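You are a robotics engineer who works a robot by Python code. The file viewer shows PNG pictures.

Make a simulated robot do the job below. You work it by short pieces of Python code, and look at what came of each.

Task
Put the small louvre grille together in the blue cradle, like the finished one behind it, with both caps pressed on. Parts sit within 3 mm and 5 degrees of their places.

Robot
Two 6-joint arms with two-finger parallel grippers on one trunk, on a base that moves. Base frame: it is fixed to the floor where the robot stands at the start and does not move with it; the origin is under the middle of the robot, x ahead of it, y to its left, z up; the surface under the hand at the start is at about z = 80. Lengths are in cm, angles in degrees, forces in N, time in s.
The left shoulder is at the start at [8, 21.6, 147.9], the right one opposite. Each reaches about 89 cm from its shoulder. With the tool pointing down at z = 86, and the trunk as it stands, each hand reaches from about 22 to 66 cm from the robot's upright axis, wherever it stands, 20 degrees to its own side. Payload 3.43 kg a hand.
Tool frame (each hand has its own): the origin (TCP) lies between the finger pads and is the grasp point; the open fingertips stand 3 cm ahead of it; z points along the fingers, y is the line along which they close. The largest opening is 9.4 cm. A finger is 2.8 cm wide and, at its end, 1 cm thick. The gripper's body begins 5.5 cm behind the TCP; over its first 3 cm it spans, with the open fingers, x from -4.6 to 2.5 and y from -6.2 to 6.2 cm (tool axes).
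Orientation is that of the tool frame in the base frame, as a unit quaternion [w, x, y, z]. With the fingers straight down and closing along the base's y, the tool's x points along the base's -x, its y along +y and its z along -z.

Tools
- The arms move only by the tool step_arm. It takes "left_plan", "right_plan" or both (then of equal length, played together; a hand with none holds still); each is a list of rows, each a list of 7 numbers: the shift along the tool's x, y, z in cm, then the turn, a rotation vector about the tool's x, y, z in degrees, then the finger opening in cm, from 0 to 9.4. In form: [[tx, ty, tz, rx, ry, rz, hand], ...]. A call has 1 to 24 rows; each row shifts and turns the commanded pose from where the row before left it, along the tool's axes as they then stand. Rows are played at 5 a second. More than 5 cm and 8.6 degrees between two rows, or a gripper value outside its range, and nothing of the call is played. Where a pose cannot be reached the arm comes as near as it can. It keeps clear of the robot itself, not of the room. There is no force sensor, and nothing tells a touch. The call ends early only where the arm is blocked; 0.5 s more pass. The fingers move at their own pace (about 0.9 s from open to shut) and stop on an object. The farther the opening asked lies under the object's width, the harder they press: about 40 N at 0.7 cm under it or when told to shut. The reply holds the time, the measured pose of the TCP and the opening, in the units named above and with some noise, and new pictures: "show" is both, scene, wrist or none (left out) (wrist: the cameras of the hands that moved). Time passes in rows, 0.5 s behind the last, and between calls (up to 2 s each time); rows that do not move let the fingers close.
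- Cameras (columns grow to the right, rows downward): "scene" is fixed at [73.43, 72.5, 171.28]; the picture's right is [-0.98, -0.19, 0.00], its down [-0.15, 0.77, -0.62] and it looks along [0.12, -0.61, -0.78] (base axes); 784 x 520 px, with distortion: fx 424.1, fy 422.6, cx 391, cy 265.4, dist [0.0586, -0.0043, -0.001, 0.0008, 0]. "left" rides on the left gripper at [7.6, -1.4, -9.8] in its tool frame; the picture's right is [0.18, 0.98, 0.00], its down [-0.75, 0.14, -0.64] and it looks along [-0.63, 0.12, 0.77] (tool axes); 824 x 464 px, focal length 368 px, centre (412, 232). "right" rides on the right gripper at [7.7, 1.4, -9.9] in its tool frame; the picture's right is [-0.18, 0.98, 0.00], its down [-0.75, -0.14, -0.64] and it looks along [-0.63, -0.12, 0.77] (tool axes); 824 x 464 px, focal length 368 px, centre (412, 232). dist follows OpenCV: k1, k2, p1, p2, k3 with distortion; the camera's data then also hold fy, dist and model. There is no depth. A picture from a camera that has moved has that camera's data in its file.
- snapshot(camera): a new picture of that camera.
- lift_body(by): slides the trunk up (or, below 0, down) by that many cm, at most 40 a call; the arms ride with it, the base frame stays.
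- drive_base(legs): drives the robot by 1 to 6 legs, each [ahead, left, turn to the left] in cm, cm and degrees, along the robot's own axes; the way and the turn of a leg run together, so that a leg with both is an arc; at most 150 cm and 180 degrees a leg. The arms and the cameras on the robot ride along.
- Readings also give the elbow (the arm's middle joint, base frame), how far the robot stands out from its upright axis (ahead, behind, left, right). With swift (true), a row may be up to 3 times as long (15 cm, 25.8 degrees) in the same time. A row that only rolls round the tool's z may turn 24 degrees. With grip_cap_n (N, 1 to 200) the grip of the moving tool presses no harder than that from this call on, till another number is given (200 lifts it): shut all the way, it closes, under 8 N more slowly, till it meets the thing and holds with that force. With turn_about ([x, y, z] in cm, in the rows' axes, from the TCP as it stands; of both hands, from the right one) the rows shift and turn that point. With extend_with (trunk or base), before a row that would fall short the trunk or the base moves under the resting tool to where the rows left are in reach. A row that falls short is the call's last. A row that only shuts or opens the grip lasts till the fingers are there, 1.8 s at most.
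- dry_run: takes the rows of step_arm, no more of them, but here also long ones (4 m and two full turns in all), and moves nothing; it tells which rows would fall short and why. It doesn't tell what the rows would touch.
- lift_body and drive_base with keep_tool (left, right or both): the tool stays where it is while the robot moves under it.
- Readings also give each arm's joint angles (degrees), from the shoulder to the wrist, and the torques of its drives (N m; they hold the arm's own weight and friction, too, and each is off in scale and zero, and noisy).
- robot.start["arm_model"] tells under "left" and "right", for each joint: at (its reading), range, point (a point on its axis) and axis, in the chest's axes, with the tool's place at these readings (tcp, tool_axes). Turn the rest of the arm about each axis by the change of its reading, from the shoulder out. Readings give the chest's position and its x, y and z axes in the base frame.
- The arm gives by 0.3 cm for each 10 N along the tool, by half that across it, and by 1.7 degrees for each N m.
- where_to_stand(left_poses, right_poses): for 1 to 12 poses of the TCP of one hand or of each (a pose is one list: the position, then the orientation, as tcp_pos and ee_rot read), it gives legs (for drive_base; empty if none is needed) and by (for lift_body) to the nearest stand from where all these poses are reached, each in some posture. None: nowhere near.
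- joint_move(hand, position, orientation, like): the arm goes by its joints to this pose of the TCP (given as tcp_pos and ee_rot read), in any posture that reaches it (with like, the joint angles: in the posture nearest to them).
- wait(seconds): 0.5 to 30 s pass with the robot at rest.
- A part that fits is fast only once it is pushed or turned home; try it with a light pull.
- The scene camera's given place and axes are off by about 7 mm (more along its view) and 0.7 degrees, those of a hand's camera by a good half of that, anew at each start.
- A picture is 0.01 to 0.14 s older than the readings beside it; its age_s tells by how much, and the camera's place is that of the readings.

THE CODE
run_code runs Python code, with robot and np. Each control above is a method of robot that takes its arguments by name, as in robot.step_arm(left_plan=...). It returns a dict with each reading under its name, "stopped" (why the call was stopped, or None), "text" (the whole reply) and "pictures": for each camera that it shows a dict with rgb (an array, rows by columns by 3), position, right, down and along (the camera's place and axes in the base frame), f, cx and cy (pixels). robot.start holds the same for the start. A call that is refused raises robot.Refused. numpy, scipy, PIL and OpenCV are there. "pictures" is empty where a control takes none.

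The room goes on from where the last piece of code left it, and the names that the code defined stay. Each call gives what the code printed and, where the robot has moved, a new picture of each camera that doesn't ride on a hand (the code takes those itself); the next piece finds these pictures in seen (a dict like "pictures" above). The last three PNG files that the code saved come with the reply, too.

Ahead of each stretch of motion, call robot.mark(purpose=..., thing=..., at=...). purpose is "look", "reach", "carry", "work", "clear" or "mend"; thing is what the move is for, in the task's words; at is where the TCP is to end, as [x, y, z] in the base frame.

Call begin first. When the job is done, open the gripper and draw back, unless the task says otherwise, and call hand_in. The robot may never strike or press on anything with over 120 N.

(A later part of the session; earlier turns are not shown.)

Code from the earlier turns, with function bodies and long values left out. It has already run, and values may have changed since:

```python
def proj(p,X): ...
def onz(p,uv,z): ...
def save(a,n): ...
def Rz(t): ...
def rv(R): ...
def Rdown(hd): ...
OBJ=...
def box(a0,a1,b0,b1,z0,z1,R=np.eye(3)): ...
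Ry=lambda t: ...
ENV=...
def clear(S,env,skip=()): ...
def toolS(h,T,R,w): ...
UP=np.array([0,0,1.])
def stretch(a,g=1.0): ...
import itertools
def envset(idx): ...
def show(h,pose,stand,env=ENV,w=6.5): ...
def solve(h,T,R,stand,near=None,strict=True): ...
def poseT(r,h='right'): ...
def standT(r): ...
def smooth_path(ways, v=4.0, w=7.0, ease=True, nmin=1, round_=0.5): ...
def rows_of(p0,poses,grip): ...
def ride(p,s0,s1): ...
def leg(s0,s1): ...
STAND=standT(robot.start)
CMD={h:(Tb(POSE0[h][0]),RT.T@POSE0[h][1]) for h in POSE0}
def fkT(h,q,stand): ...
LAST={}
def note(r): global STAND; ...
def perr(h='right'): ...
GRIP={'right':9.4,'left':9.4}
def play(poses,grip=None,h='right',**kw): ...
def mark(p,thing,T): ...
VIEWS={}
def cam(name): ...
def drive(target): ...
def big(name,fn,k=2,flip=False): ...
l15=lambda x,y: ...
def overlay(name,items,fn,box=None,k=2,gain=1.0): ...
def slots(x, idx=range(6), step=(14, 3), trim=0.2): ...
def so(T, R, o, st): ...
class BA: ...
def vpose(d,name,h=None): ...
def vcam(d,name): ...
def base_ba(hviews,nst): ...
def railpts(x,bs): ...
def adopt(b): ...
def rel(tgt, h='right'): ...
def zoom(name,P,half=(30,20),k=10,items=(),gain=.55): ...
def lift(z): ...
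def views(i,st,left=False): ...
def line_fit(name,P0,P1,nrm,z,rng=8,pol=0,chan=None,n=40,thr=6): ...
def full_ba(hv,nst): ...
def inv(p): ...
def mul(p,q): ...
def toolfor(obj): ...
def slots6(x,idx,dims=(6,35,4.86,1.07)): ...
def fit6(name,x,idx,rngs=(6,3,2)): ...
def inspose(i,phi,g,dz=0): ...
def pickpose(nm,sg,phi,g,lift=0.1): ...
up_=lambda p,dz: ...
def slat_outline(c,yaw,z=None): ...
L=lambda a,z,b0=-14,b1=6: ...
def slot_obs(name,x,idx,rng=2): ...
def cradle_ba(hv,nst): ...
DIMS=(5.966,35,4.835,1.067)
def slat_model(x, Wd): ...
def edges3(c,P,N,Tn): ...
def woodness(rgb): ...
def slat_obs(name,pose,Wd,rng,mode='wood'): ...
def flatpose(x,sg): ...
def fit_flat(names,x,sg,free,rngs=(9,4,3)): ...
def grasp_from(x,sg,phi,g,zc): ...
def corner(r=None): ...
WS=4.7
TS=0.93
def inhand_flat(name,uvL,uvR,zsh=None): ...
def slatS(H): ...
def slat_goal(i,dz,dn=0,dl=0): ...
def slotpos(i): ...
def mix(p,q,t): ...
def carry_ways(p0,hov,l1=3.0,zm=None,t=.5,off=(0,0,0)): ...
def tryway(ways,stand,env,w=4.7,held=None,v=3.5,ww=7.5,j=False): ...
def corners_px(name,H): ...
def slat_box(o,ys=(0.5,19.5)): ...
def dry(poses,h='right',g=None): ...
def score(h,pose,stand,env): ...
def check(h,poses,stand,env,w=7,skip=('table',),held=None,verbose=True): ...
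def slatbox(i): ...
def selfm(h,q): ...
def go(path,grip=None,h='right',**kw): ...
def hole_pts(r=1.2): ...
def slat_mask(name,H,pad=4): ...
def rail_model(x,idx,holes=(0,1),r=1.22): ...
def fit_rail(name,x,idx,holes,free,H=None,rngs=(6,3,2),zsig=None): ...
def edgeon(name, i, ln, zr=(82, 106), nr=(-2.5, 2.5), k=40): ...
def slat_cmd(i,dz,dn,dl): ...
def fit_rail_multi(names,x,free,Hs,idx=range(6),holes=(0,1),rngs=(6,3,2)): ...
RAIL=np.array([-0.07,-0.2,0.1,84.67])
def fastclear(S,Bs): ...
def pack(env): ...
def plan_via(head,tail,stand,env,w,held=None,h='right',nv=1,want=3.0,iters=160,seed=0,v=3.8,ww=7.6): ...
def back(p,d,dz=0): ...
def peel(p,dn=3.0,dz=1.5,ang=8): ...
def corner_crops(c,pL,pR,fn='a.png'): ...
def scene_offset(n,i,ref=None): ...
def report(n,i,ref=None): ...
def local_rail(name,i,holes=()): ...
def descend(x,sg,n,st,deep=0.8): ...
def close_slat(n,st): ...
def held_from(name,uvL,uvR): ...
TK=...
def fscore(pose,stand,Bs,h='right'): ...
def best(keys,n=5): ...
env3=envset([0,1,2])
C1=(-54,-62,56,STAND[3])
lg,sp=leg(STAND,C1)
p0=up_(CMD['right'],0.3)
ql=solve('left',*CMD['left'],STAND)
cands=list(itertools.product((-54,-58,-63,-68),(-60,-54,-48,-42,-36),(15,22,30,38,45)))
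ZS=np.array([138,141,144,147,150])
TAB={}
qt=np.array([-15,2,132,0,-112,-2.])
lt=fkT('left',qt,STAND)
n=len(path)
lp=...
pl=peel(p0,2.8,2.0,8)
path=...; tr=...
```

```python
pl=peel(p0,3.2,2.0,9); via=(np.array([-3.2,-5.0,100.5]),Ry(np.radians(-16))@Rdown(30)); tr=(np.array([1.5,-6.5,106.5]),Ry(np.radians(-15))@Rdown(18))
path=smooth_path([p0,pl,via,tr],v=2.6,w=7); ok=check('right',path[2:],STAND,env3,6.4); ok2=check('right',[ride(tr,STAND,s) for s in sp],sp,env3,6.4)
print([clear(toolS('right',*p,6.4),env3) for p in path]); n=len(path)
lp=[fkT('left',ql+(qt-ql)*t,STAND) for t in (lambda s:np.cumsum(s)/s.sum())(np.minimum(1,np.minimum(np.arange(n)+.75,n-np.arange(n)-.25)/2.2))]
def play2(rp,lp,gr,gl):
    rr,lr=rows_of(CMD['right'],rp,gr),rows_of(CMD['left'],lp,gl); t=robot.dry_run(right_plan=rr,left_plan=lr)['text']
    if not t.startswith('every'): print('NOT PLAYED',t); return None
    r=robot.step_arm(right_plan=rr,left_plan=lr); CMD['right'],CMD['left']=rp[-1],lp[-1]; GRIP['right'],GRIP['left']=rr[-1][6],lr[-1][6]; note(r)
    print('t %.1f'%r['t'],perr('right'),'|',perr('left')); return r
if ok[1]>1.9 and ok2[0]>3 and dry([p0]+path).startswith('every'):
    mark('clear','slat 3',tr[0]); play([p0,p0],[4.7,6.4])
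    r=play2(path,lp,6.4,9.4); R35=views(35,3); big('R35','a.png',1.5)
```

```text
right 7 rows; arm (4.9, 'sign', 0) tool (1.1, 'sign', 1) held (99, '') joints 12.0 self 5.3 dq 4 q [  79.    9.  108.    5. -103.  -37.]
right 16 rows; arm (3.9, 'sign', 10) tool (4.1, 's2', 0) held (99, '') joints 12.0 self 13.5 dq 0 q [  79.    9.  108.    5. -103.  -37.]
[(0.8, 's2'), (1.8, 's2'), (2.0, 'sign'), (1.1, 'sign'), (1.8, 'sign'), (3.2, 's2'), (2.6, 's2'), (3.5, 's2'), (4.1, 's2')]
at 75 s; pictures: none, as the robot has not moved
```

```python
bestp=None
for ang,va,vb,tilt,hd in itertools.product((12,16),(-3.4,-2.4),(-3.5,-5),(-8,-12),(35,42)):
    pl=peel(p0,3.2,2.0,ang); via=(np.array([va,vb,100.5]),Rz(np.radians(hd))@Ry(np.radians(tilt))@Rdown(0))
    pth=smooth_path([p0,pl,via,tr],v=2.6,w=7); ok=check('right',pth[2:],STAND,{k:env3[k] for k in ('sign','prop','s1','s2','brail')},6.4,verbose=False); sc=min(ok[1],ok[3]/2,ok[0])
    if bestp is None or sc>bestp[0]: bestp=(sc,pth,(ang,va,vb,tilt,hd))
print(bestp[0],bestp[2]); path=bestp[1]; n=len(path); ok=check('right',path[2:],STAND,env3,6.4)
lp=[fkT('left',ql+(qt-ql)*t,STAND) for t in (lambda s:np.cumsum(s)/s.sum())(np.minimum(1,np.minimum(np.arange(n)+.75,n-np.arange(n)-.25)/2.2))]
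if ok[1]>1.9 and dry([p0]+path).startswith('every'):
    mark('clear','slat 3',tr[0]); play([p0,p0],[4.7,6.4])
    r=play2(path,lp,6.4,9.4); R35=views(35,3); big('R35','a.png',1.5)
```

```text
2.6 (12, -2.4, -5, -8, 42)
right 8 rows; arm (5.0, 'sign', 0) tool (2.6, 's2', 0) held (99, '') joints 11.3 self 6.5 dq 7 q [  79.    9.  108.    5. -103.  -37.]
t 75.7 at [-1.81  1.49 92.56] err [-0.   -0.14 -0.08] rot [-0.32 -0.11 -0.21] grip 6.39 chest z 150.29
t 78.1 at [  1.41  -6.68 106.58] err [-0.09 -0.18  0.08] rot [ 0.27 -0.03 -0.01] grip 6.39 | at [-49.16  55.98 114.88] err [ 0.12 -0.22  0.22] rot [ 0.15 -0.12  0.05] grip 9.42
at 78 s; pictures: scene, a.png
```

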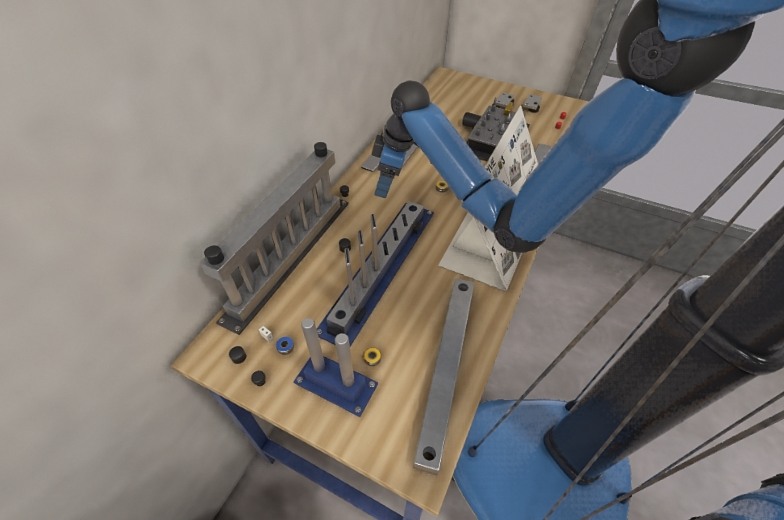

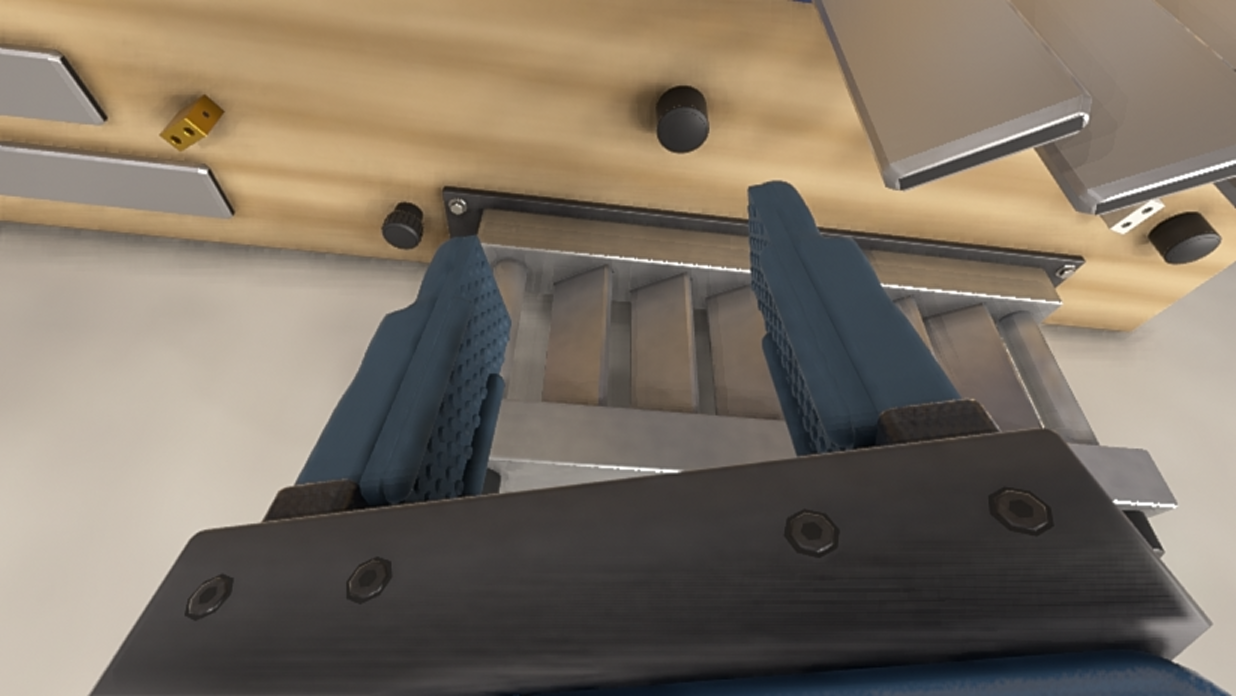

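```python
mark('reach','slat 4',pickpose('S4',1,58,12)[0])
drive(C1); R36=views(36,4)
PHI,G=58,12; OFF=np.array([-0.25,0,0]); pk=pickpose('S4',1,PHI,G)
print([ (z,round(score('right',pk,(*STAND[:3],z),env3),1)) for z in (136,138,140,141,142)],[ (z,round(min(score('right',inspose(3,PHI,G,d),(*STAND[:3],z),env3) for d in (0,5)),1)) for z in (140,142,144,146,148,150)])
Z1=139.5; pre=up_(pk,3.2+STAND[3]-Z1)
path=tryway([CMD['right'],pre],STAND,env3,6.4,j=True,v=4.2,ww=8); print(dry(path))
```

```text
t 83.4 stand [-54.49 -62.17  55.85 150.29] at [  9.1  -83.19 106.45] err [-0.19 -0.15 -0.04] rot [ 0.29  0.   -0.01] grip 6.39
[(136, 3.2), (138, 4.4), (140, 5.8), (141, np.float64(6.4)), (142, np.float64(3.1))] [(140, 1.9), (142, 3.3), (144, -9), (146, -9), (148, -9), (150, -9)]
right 18 rows; arm (9.9, 'wall', 15) tool (9.0, 'wall', 14) held (99, '') joints 11.9 self 13.6 dq 8 q [ 60.  24.  53.  58. -87.  76.]
every row is in reach
at 83 s; pictures: scene
```

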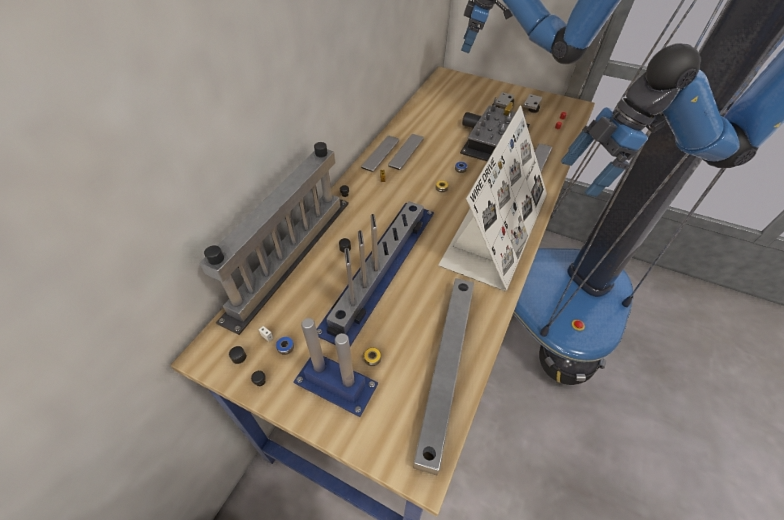

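```python
Z1=141.2; pre=up_(pk,3.4+STAND[3]-Z1)
path=tryway([CMD['right'],pre],STAND,env3,6.4,j=True,v=4.2,ww=8)
for d in (0,5): print(show('right',inspose(3,PHI,G,d),(*STAND[:3],Z1),env3))
print(show('right',pk,(*STAND[:3],Z1),env3))
go(path); R37=views(37,4)
x37,_=fit_flat(['R37'],[15.4,-39.9,0.75,80.85,4.7],1,[0,1,2],(12,5,3,2))
lift(Z1); R38=views(38,4)
x38,_=fit_flat(['R38'],x37,1,[0,2,3],(6,3,2))
T,R=flatpose(x38,1); overlay('R38',[(proj(R38,slat_model(None,4.7)[0]@R.T+T),(255,0,0))],'a.png',k=1.5);
```

```text
right 18 rows; arm (9.8, 'wall', 15) tool (8.9, 'wall', 14) held (99, '') joints 11.9 self 13.6 dq 8 q [ 60.  25.  47.  58. -85.  73.]
([-14.0, 49.0, 33.0, -21.0, -56.0, 42.0], (2.8, 'sign'), (2.8, 's2'))
([-14.0, 46.0, 47.0, -19.0, -67.0, 38.0], (4.0, 'sign'), (2.3, 'sign'))
([60.0, 31.0, 30.0, 59.0, -79.0, 63.0], (6.6, 'motor'), (7.1, 'motor'))
t 87.2 at [ 15.28 -53.78  95.51] err [-0.31 -0.09  0.19] rot [0.11 0.15 0.  ] grip 6.39 chest z 150.28
['R37'] [15.31, -39.882, 0.334, 80.85, 4.7] 127 0.22
t 88.9 chest z 141.21 at [ 15.44 -53.79  86.36] err [-0.14 -0.1   0.12] rot [0.1  0.04 0.02] grip 6.39
['R38'] [15.564, -39.882, 0.821, 80.504, 4.7] 127 0.19
at 89 s; pictures: scene, a.png
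```

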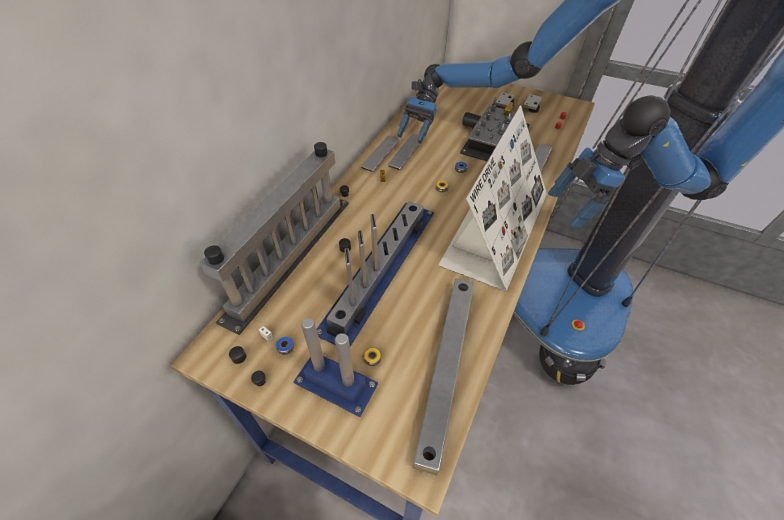

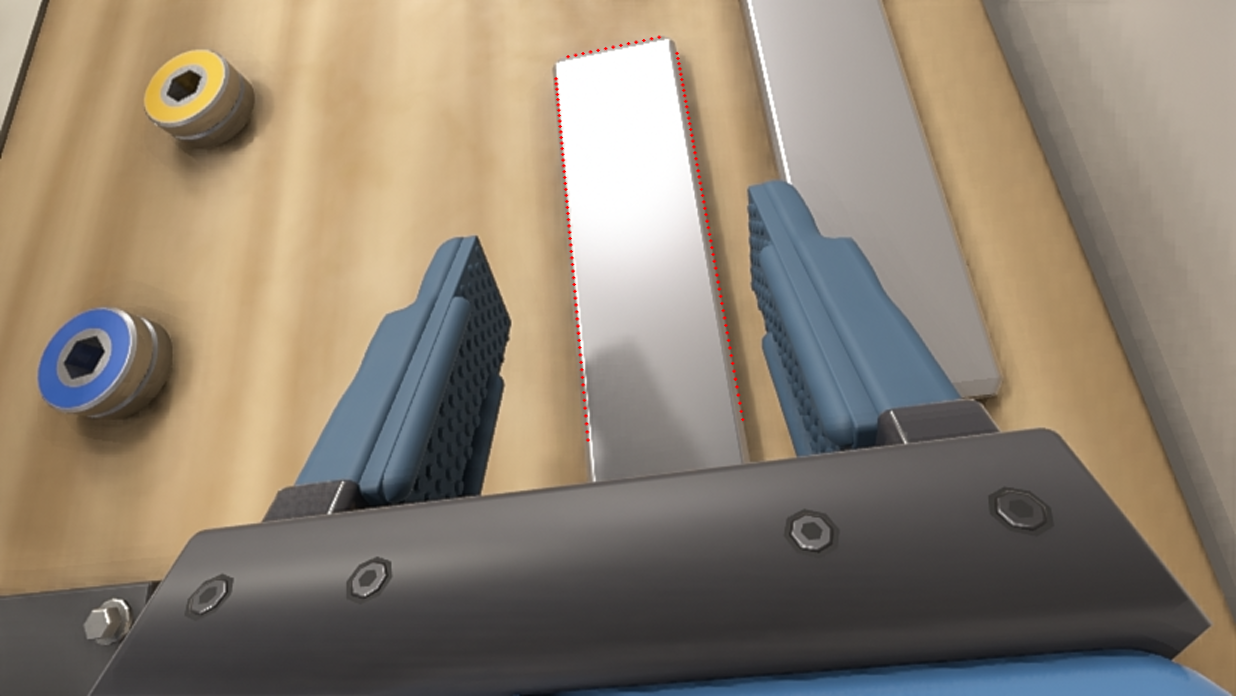

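```python
x38,ob=fit_flat(['R38'],x38,1,[0,1,2,3],(3,2)); fit_flat(['R37','R38'],x38,1,[0,1,2,3,4],(5,3,2))
T,R=flatpose(x38,1); it=[(proj(R38,slat_model(None,4.7)[0]@R.T+T),(255,0,0))]
save(np.hstack([overlay('R38',it,None,(360,15,465,75),7),overlay('R38',it,None,(378,200,498,260),7)]),'a.png')
```

```text
['R38'] [15.559, -39.862, 0.838, 80.492, 4.7] 127 0.18
['R37', 'R38'] [15.52, -39.23, 0.837, 79.909, 4.863] 140 0.19
at 89 s; pictures: a.png
```

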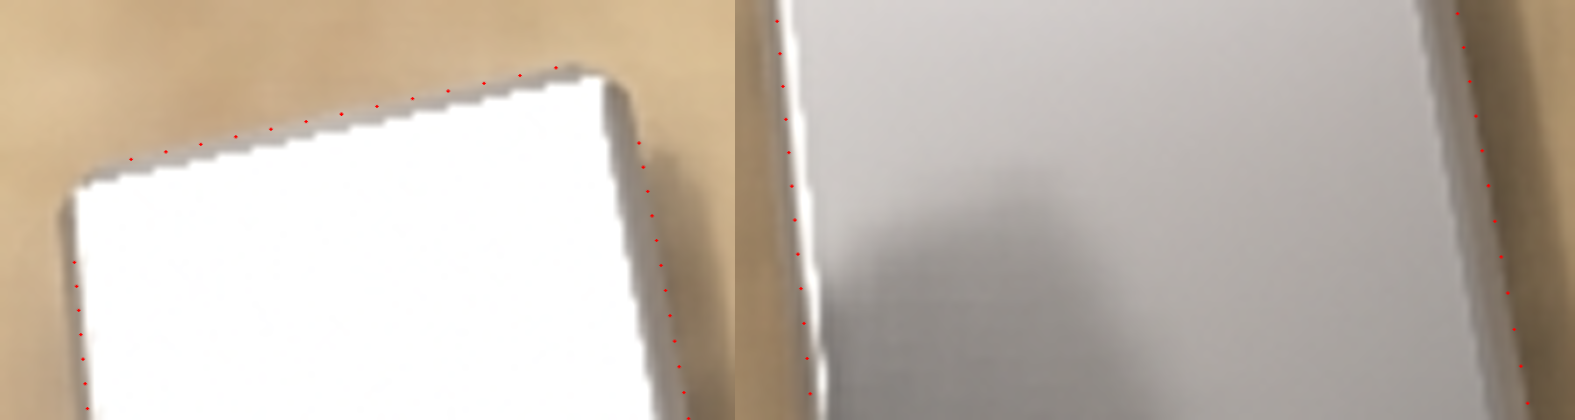

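```python
A,B=onz(R38,(367.8,45.3),80.83),onz(R38,(449.6,28),80.83); print(A,B,np.linalg.norm(A-B))
x38=np.array([(A[0]+B[0])/2-.01,(A[1]+B[1])/2+.5,0.8,80.83,4.7])
tg=grasp_from(x38,1,PHI,G,80.03); c_=rel(tg)
go([up_(c_,2.0),up_(c_,0.7),up_(c_,0.15),c_],5.9); print('corner',corner(),LAST['r']['right_joint torques'],'miss',poseT(LAST['r'])[0]-tg[0])
R39=views(39,4); T,R=flatpose(x38,1); it=[(proj(R39,slat_model(None,4.7)[0]@R.T+T),(255,0,0))]
save(np.vstack([overlay('R39',it,None,(335,0,515,40),8,.8),overlay('R39',it,None,(335,170,515,210),8,.8)]),'a.png')
```

```text
[ 13.19 -40.73  80.83] [ 17.89 -40.67  80.83] 4.707994508179447
t 90.2 at [ 15.68 -53.69  82.81] err [-0.19  0.21  0.13] rot [ 0.45  0.08 -0.12] grip 5.91 chest z 141.20
corner [ 15.66 -51.87  80.04] [1.67, 13.83, -0.59, 3.27, 0.97, -0.67, -0.18] miss [-0.05  0.31  0.  ]
at 90 s; pictures: scene, a.png
```

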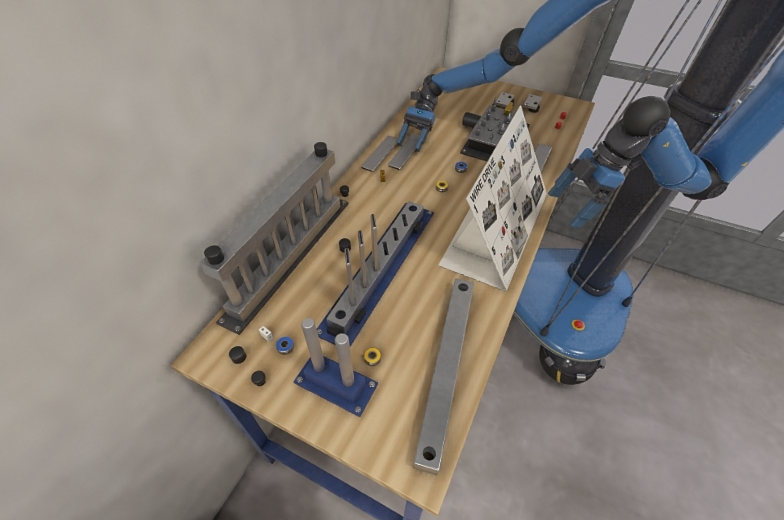

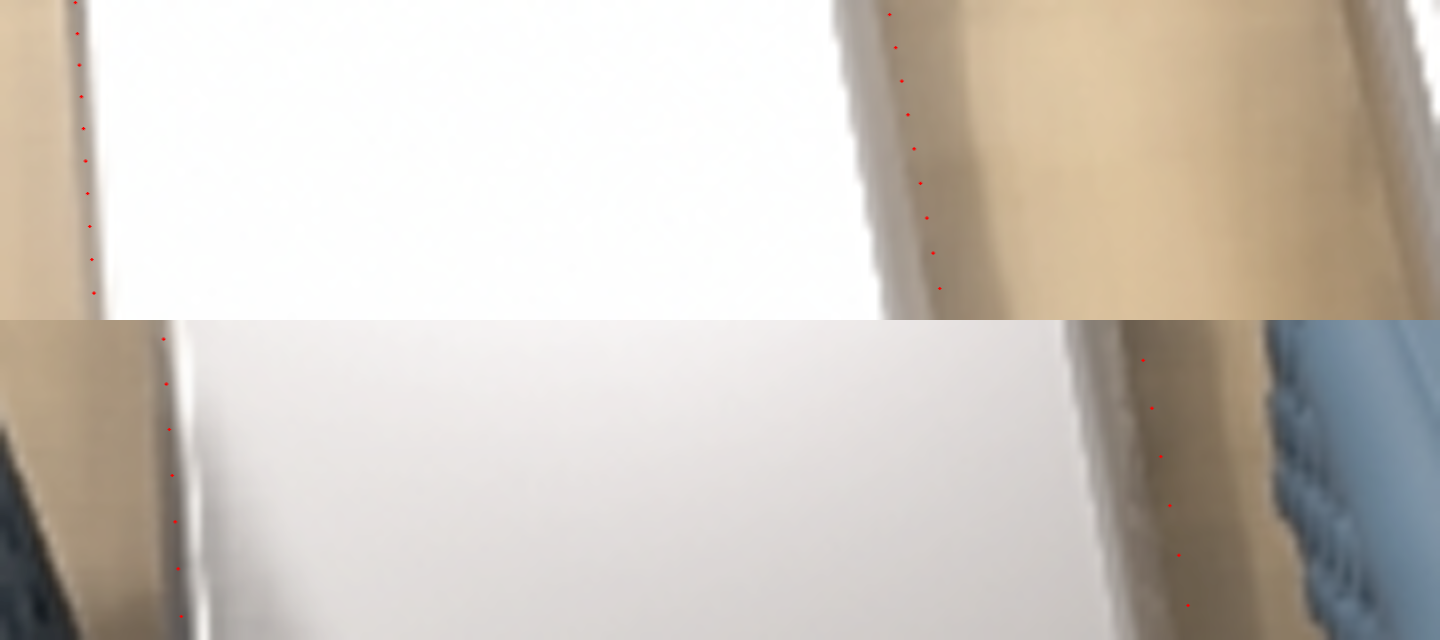

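```python
play([CMD['right']],3.4); R40=views(40,4)
def held_blind(name,g,below,yaw=-0.24):
    v=VIEWS[name]; K=v['T']+v['R']@[-1.4,0,3]; y=np.cross(UP,v['R'][:,1]); y/=np.linalg.norm(y); y*=-np.sign(y@v['R'][:,2])
    y2=Rz(np.radians(yaw))@y
    if np.sign(y2@v['R'][:,1])!=np.sign(yaw): y2=Rz(np.radians(-yaw))@y
    R=np.stack([np.cross(y2,UP),y2,UP],1); H=mul(inv((v['T'],v['R'])),(K-g*y2+(below-(TS/2-.2))*UP,R))
    return H[0]-0.18*H[1][:,2]-0.08*H[1][:,1],H[1]
def edge_px(name,H):
    v=VIEWS[name]; P=np.array([(s*WS/2,y,TS/2-.2+.18) for s in (1,-1) for y in np.arange(0.6,14,.4)]); o=mul((v['T'],v['R']),H); return proj(cam(name),P@o[1].T+o[0])
HELD=held_blind('R40',11.75,0.78)
it=[(edge_px('R40',HELD),(255,0,0))]; save(np.vstack([overlay('R40',it,None,(335,0,515,40),8,.8),overlay('R40',it,None,(335,170,515,210),8,.8)]),'a.png')
p0=CMD['right']; hov=rel(toolfor(slat_goal(3,1.2)))
path=plan_via([p0,up_(p0,4.0)],[up_(hov,2.0),hov],STAND,env3,4.7,held=slatS(HELD),nv=2,want=3.0,iters=400)
ok=check('right',path[2:-2],STAND,env3,4.7,(),slatS(HELD)); check('right',[toolfor(slat_goal(3,d)) for d in (1,-4.1)],STAND,env3,6.4)
print(len(path),np.array([p[0] for p in path]).round(1).tolist())
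```

```text
t 90.9 at [ 15.69 -53.69  82.79] err [-0.18  0.21  0.11] rot [ 0.39  0.   -0.17] grip 4.70 chest z 141.20
right 18 rows; arm (2.8, 'sign', 10) tool (3.4, 'sign', 17) held (2.9, 'brail', 17) joints 20.8 self 12.5 dq 5 q [-11.  44.  55. -15. -75.  36.]
right 2 rows; arm (2.6, 'sign', 1) tool (2.5, 'sign', 0) held (99, '') joints 29.3 self 18.9 dq 15 q [-14.  49.  31. -21. -56.  43.]
22 [[15.9, -53.8, 83.9], [15.8, -53.2, 86.5], [15.4, -50.6, 88.5], [15.0, -47.6, 90.3], [14.5, -44.5, 92.0], [14.1, -41.5, 93.7], [13.7, -38.5, 95.3], [13.2, -36.0, 96.5], [12.6, -33.8, 97.3], [12.0, -31.7, 98.0], [11.4, -29.5, 98.7], [10.8, -27.3, 99.5], [10.2, -25.2, 100.2], [9.7, -23.0, 100.9], [9.1, -20.8, 101.7], [8.1, -18.5, 102.2], [6.1, -15.6, 102.1], [3.9, -12.6, 101.9], [1.7, -9.6, 101.7], [-0.5, -6.7, 101.4], [-1.6, -5.1, 100.3], [-1.9, -4.8, 99.4]]
at 91 s; pictures: scene, a.png
```

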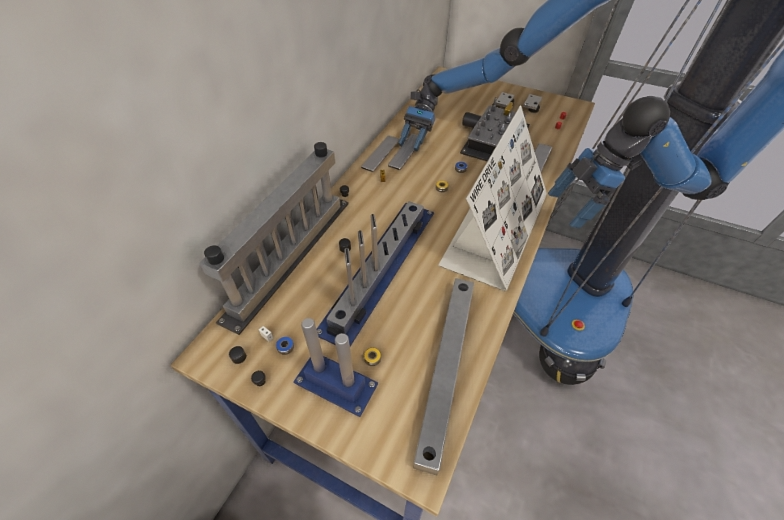

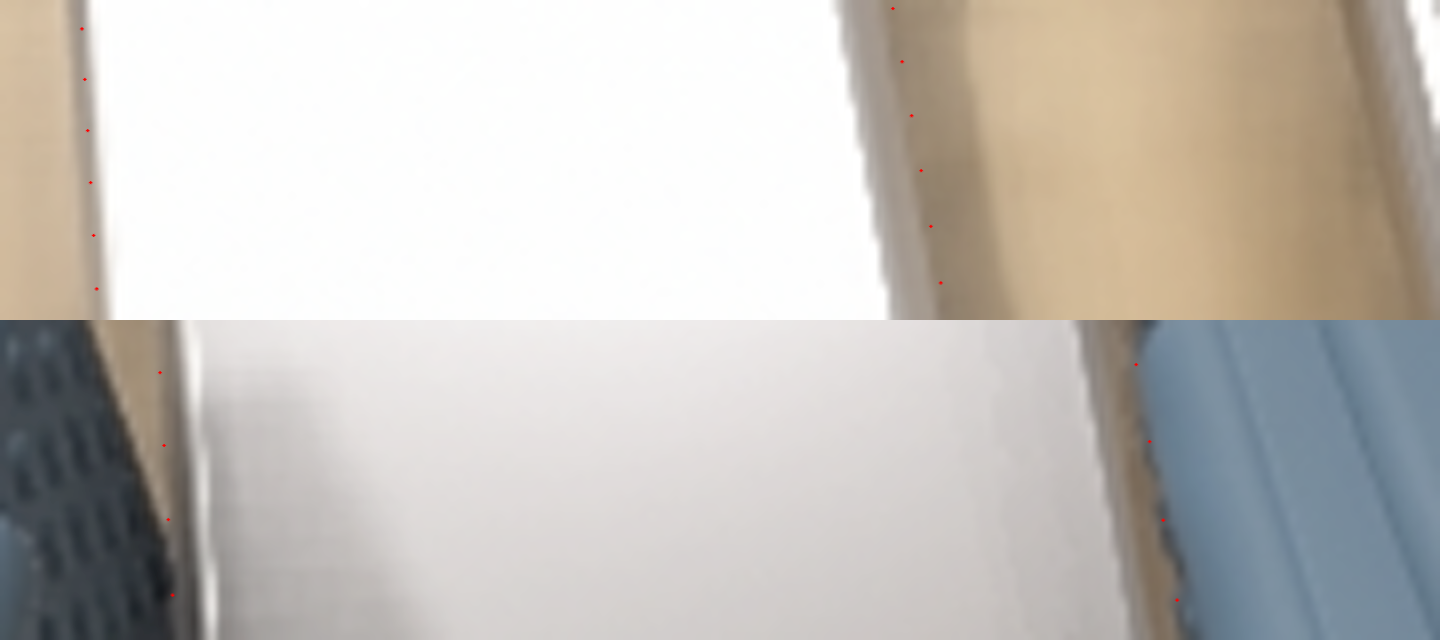

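```python
HELD=held_blind('R40',11.75,0.78,0.15)
mark('carry','slat 4',toolfor(slat_goal(3,-3.8))[0])
def report(n,i,ref=None):
    o=mul(poseT(LAST['r']),HELD); g=slat_goal(i,0); d=g[1].T@(o[0]-g[0])
    print('foot (along slot, up, toward hand)',d.round(2),'rot',np.degrees(rv(g[1].T@o[1])).round(2),'torque',LAST['r']['right_joint torques'])
    R=cam('R%d'%n); a=overlay('R%d'%n,[(edge_px('R%d'%n,HELD),(255,0,0)),(proj(R,slots([*RAIL,*DIMS])[0]),(0,255,0)),(proj(R,hole_pts(1.27)),(0,255,0))],None,(320,0,640,161),4)
    save(np.hstack([a,scene_offset(n,i,ref)]),'a.png')
go(path); R41=views(41,4); report(41,3,'S40')
```

```text
t 95.8 at [-2.04 -4.88 99.86] err [-0.16 -0.1   0.45] rot [ 0.44  0.19 -0.04] grip 4.68 chest z 141.20
foot (along slot, up, toward hand) [0.3  1.54 0.19] rot [-0.12  0.13  0.24] torque [1.2, 19.64, -0.6, 4.64, -0.19, 0.45, -0.33]
at 96 s; pictures: scene, a.png
```

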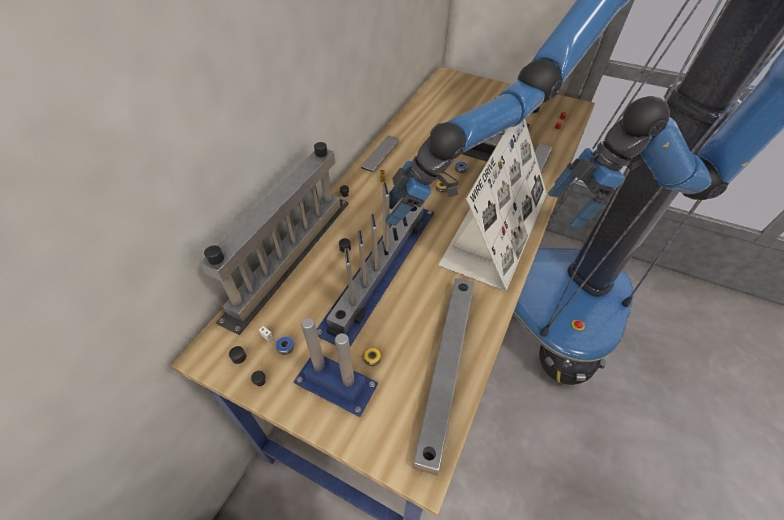

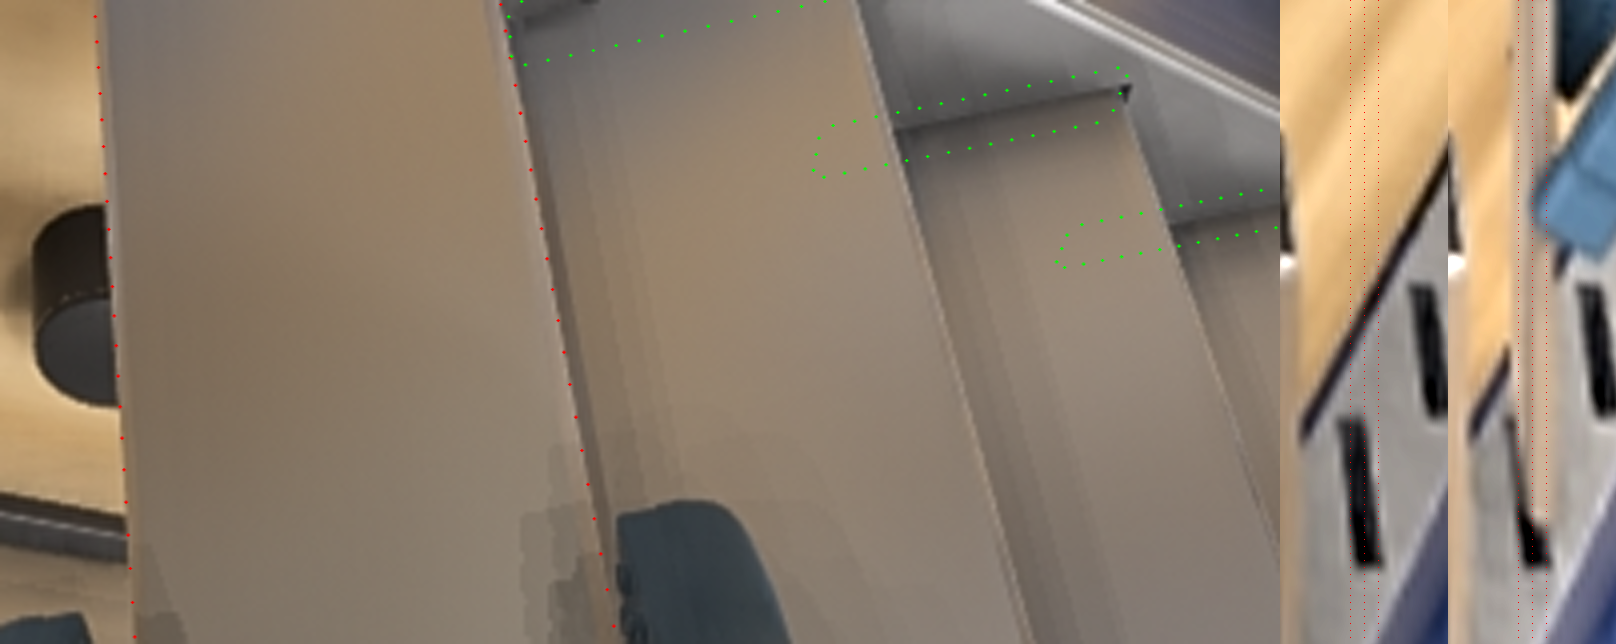

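```python
def ray_vs_slot(name,uv,i,end,z=None):
    g=slat_goal(i,0); P=onz(cam(name),uv,RAIL[3] if z is None else z); return (g[1].T@(P-g[0]))[[0,2]]-[end*DIMS[2]/2,DIMS[3]/2]
print('slot1 corner (along, toward hand) miss',ray_vs_slot('R41',(320+1133/4-.5,85/4-.5),1,-1),'with z+0.2',ray_vs_slot('R41',(320+1133/4-.5,85/4-.5),1,-1,RAIL[3]+.2))
print('slot2 edge',ray_vs_slot('R41',(320+530/4-.5,18/4-.5),2,1))
def scene_big(n,i,ref,fn='b.png'):
    ims=[]
    for nm in (ref,'S%d'%n):
        a,ns,zs=edgeon(nm,i,-2.35,(83,95),(-2.5,2.5),60); a=stretch(a)
        for x_ in (-.5,0,.5): a[::10,int((x_+2.5)*60)]=(255,0,0)
        ims.append(a)
    save(np.hstack(ims),fn)
scene_big(41,3,'S40')
for n,z0,z1 in (('S40',84.8,85.4),('S41',86.8,87.8),('S41',88,89),('S41',91,92.5),('S41',94,95)):
    a,ns,zs=edgeon(n,3,-2.35,(z0,z1),(-1.2,1.21),5); print(n,z0,a.astype(float).mean((0,2)).round(0).astype(int).tolist(),(a[...,0].astype(float)-a[...,2]).mean(0).round(0).astype(int).tolist())
```

```text
slot1 corner (along, toward hand) miss [-0.16 -0.41] with z+0.2 [-0.04 -0.2 ]
slot2 edge [-0.31 -0.29]
S40 84.8 [108, 108, 115, 108, 74, 28, 18, 28, 47, 72, 109, 124, 120] [6, 6, 6, 5, 3, 3, 2, 1, 2, 4, 5, 5, 4]
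S41 86.8 [88, 89, 82, 60, 47, 68, 93, 106, 106, 103, 97, 93, 95] [5, 5, 4, 5, 7, 11, 18, 23, 24, 22, 18, 11, 7]
S41 88 [90, 90, 68, 57, 72, 83, 97, 105, 106, 103, 100, 98, 99] [5, 4, 3, 5, 10, 16, 22, 25, 26, 23, 18, 12, 8]
S41 91 [68, 57, 85, 117, 105, 92, 96, 106, 107, 106, 104, 101, 101] [16, 12, 15, 21, 23, 24, 24, 27, 28, 26, 21, 14, 10]
S41 94 [117, 121, 116, 105, 105, 96, 96, 101, 103, 101, 95, 99, 110] [59, 54, 44, 34, 27, 23, 23, 24, 25, 23, 18, 12, 7]
at 96 s; pictures: b.png
```

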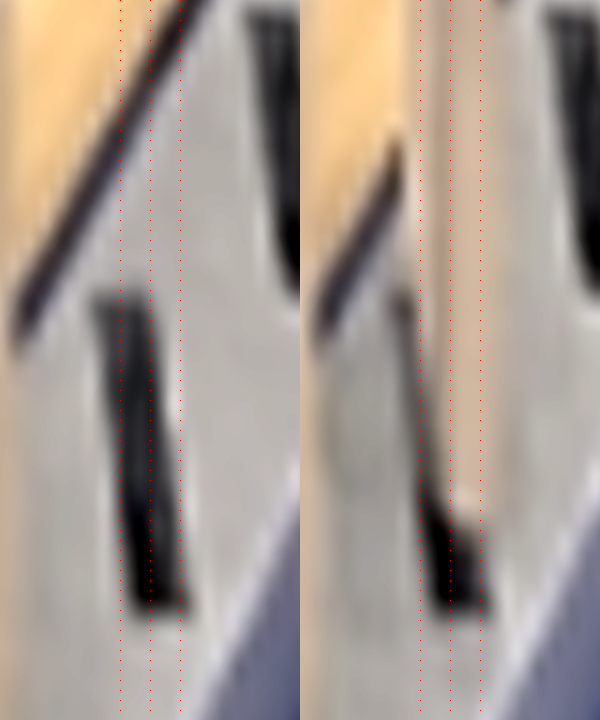

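```python
def nudge(i,dn,dl,dzs):
    g=slat_goal(i,0); T,R=CMD['right']; d=dn*g[1][:,2]+dl*g[1][:,0]; return [(T+d+[0,0,-z],R) for z in dzs]
go(nudge(3,-0.27,-0.27,(0.4,1.1,1.9))); R42=views(42,4); report(42,3)
```

```text
t 96.8 at [-2.18 -4.62 97.85] err [-0.36 -0.21  0.34] rot [ 0.22  0.12 -0.12] grip 4.68 chest z 141.20
foot (along slot, up, toward hand) [ 0.06 -0.47  0.16] rot [-0.19  0.05  0.45] torque [1.0, 21.07, -0.21, 5.16, -0.33, 0.65, -0.3]
at 97 s; pictures: scene, a.png
```

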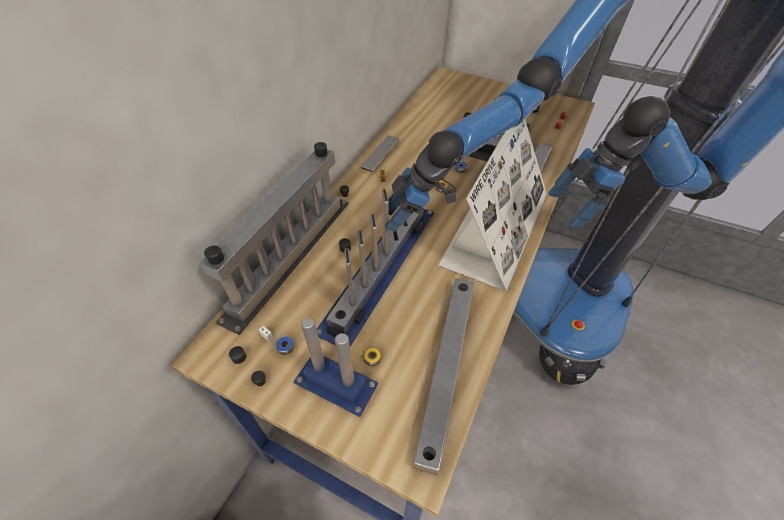

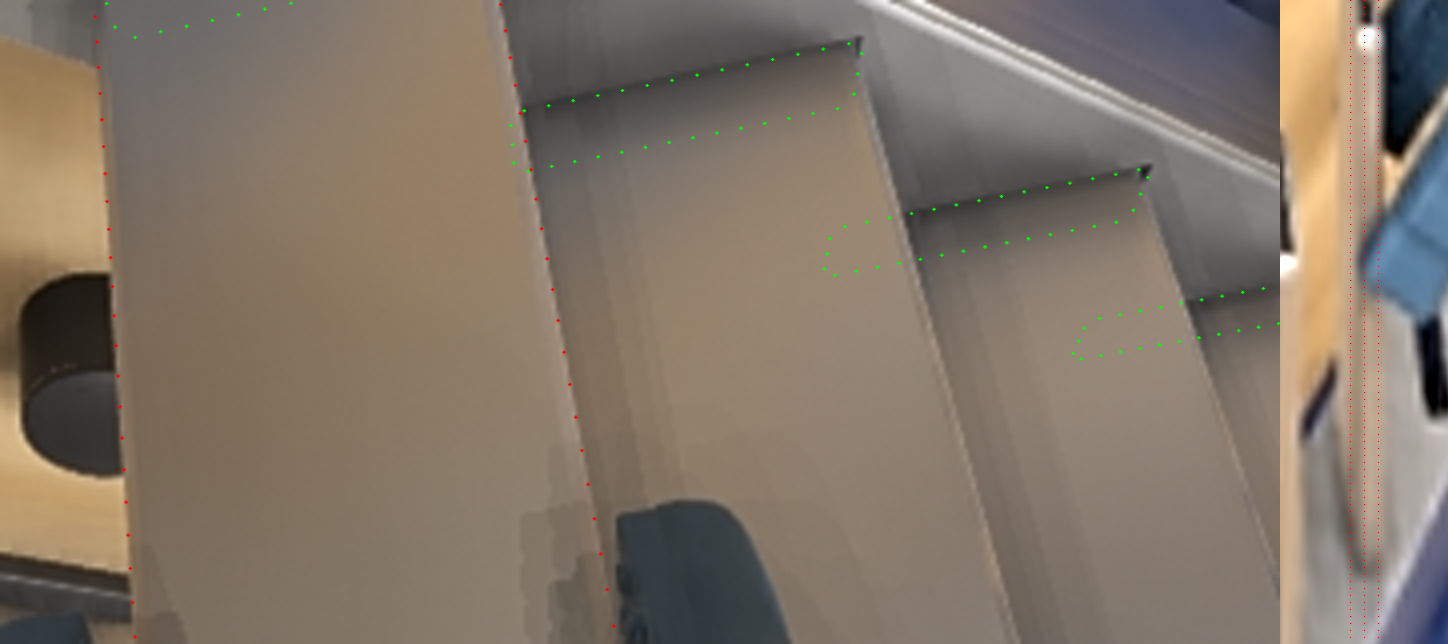

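```python
T,R=CMD['right']
go([(T+[0,0,-d],R) for d in (0.7,1.7,2.7,3.3,3.65)]); R43=views(43,4); report(43,3)
env4=envset([0,1,2,3]); envnw={k:v for k,v in env4.items() if k!='wall'}
print([(z,[round(score('right',pickpose('S3',1,ph,12),(*STAND[:3],z),envnw),1) for ph in (55,58)]) for z in (127,129,130,131,132,133)])
print([(z,round(min(score('right',inspose(4,58,12,d),(*STAND[:3],z),env4) for d in (0,5)),1)) for z in (144,146,148,149,150.5)])
Q=onz(R38,l15(1040,130),80); Q2=onz(R38,l15(1200,540),80); print('bench edge',Q,Q2,'S3 edges',onz(R38,l15(925,150),80.8),onz(R38,l15(778,150),80.8))
```

```text
t 98.1 at [-2.11 -4.51 94.74] err [-0.3  -0.1   0.88] rot [ 0.61 -0.1  -0.16] grip 4.68 chest z 141.28
foot (along slot, up, toward hand) [-0.04 -3.57 -0.05] rot [0.21 0.01 0.27] torque [0.98, 17.26, -1.36, 2.83, 0.05, 0.48, -0.2]
[(127, [1.3, 1.1]), (129, [2.8, 2.7]), (130, [3.7, 3.7]), (131, [4.7, 4.7]), (132, [5.7, 5.9]), (133, [6.9, np.float64(5.6)])]
[(144, 0.6), (146, 1.9), (148, 2.9), (149, 3.4), (150.5, 4.0)]
bench edge [ 29.17 -46.44  80.  ] [ 29.05 -59.21  80.  ] S3 edges [ 25.15 -46.98  80.8 ] [ 20.69 -46.03  80.8 ]
at 98 s; pictures: scene, a.png
```

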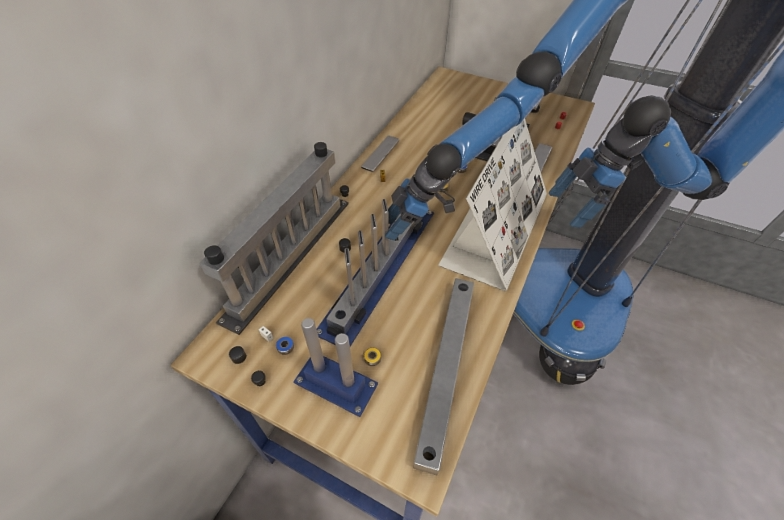

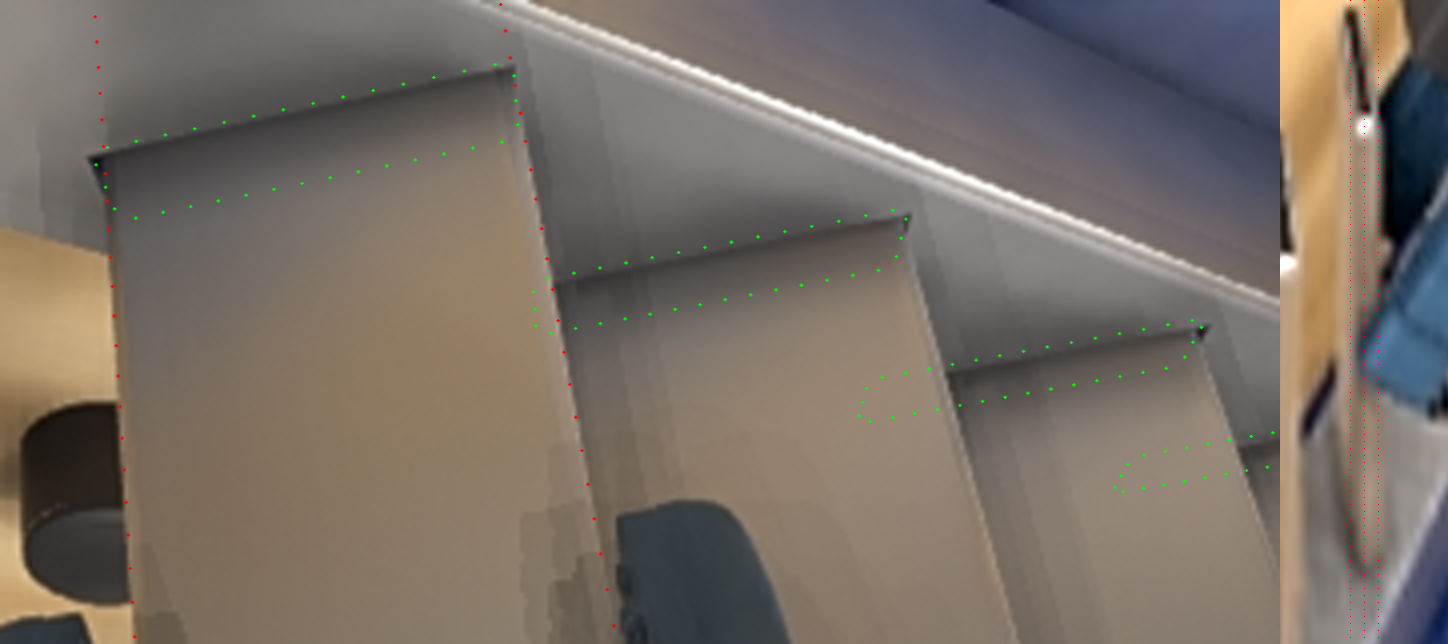

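```python
ENV['wall']=box(29.15,60,-130,90,0,250); env4=envset([0,1,2,3])
OBJ['S3']=(22.95+.25,-44.9,-0.3); pk=pickpose('S3',1,PHI,G); Z1=131.8; pre=up_(pk,3.4+STAND[3]-Z1)
p0=up_(CMD['right'],0.5)
env_=dict(env4); env_['wall']=box(30.6,60,-130,90,0,250)
path=plan_via([p0,peel(p0,3.0,2.0,6)],[(pre[0]+[-1.5,0,1],pre[1]),pre],STAND,env_,5.9,nv=2,want=2.8,iters=400,v=4.2,ww=7.8)
ok=check('right',path[2:],STAND,env4,5.9); t=dry([p0]+path) if len(path)<24 else dry(path); print(t,len(path)); print(np.array([p[0] for p in path]).round(1).tolist())
print([clear(toolS('right',*p,6.2),env4) for p in path])
```

```text
right 20 rows; arm (2.4, 'wall', 19) tool (1.7, 'wall', 19) held (99, '') joints 13.5 self 13.5 dq 7 q [ 54.  35.  48.  58. -85.  86.]
every row is in reach 22
[[-2.5, -5.1, 95.2], [-3.1, -7.2, 96.4], [-1.6, -10.7, 96.7], [0.3, -14.4, 96.8], [2.2, -18.1, 96.8], [4.2, -21.7, 96.9], [5.9, -24.9, 96.9], [7.3, -27.1, 97.0], [8.7, -29.1, 96.9], [10.0, -31.0, 96.9], [11.4, -33.0, 96.9], [12.7, -34.9, 96.9], [14.0, -36.9, 96.9], [15.2, -38.6, 96.9], [16.1, -40.1, 96.9], [17.0, -41.6, 96.9], [18.0, -43.1, 96.8], [18.9, -44.6, 96.8], [19.8, -46.1, 96.8], [20.8, -47.6, 96.7], [22.1, -48.5, 96.2], [22.9, -48.7, 95.7]]
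[(0.8, 's3'), (1.9, 's3'), (2.6, 's3'), (4.6, 's3'), (8.1, 'sign'), (9.1, 'brail'), (9.9, 'brail'), (10.6, 'brail'), (11.5, 'brail'), (11.5, 'brass'), (10.4, 'wall'), (8.9, 'wall'), (7.6, 'wall'), (6.6, 'wall'), (5.9, 'wall'), (5.2, 'wall'), (4.5, 'wall'), (4.0, 'wall'), (3.6, 'wall'), (3.3, 'wall'), (2.3, 'wall'), (1.5, 'wall')]
at 98 s; pictures: scene
```

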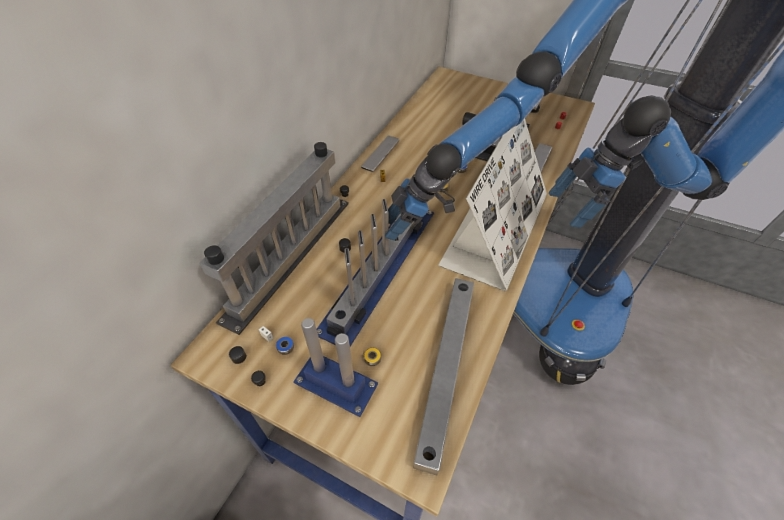

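```python
mark('clear','slat 4',peel(p0)[0]); play([p0,p0],[4.7,6.2])
mark('reach','slat 5',pk[0]); go(path,6.0); R44=views(44,4); print(LAST['r']['right_joint torques'])
x44,_=fit_flat(['R44'],[22.95,-35.0,-0.3,80.83,4.7],1,[0,1,2],(12,5,3,2))
if abs(x44[0]-22.95)<.5:
    lift(Z1); R45=views(45,4); x45,_=fit_flat(['R45'],x44,1,[0,1,2],(7,3,2))
    T,R=flatpose(x45,1); it=[(proj(R45,slat_model(None,4.7)[0]@R.T+T),(255,0,0))]; overlay('R45',it,'b.png',k=1)
    save(np.hstack([overlay('R45',it,None,(350,10,470,70),6),overlay('R45',it,None,(375,200,505,260),6)]),'a.png')
```

```text
t 98.8 at [-2.01 -4.33 94.7 ] err [-0.2   0.07  0.34] rot [ 0.5  -0.02  0.06] grip 6.21 chest z 141.32
t 103.6 at [ 22.77 -48.83  95.97] err [-0.16 -0.13  0.26] rot [0.32 0.03 0.12] grip 6.02 chest z 141.32
[1.17, 16.57, -1.05, 4.0, 1.1, -0.23, -0.21]
['R44'] [23.095, -35.187, -0.192, 80.83, 4.7] 125 0.19
t 105.3 chest z 131.69 at [ 22.57 -48.77  86.44] err [-0.36 -0.07  0.25] rot [-0.02 -0.15  0.04] grip 6.02
['R45'] [22.888, -35.258, -0.443, 80.83, 4.7] 126 0.5
at 105 s; pictures: scene, b.png, a.png
```

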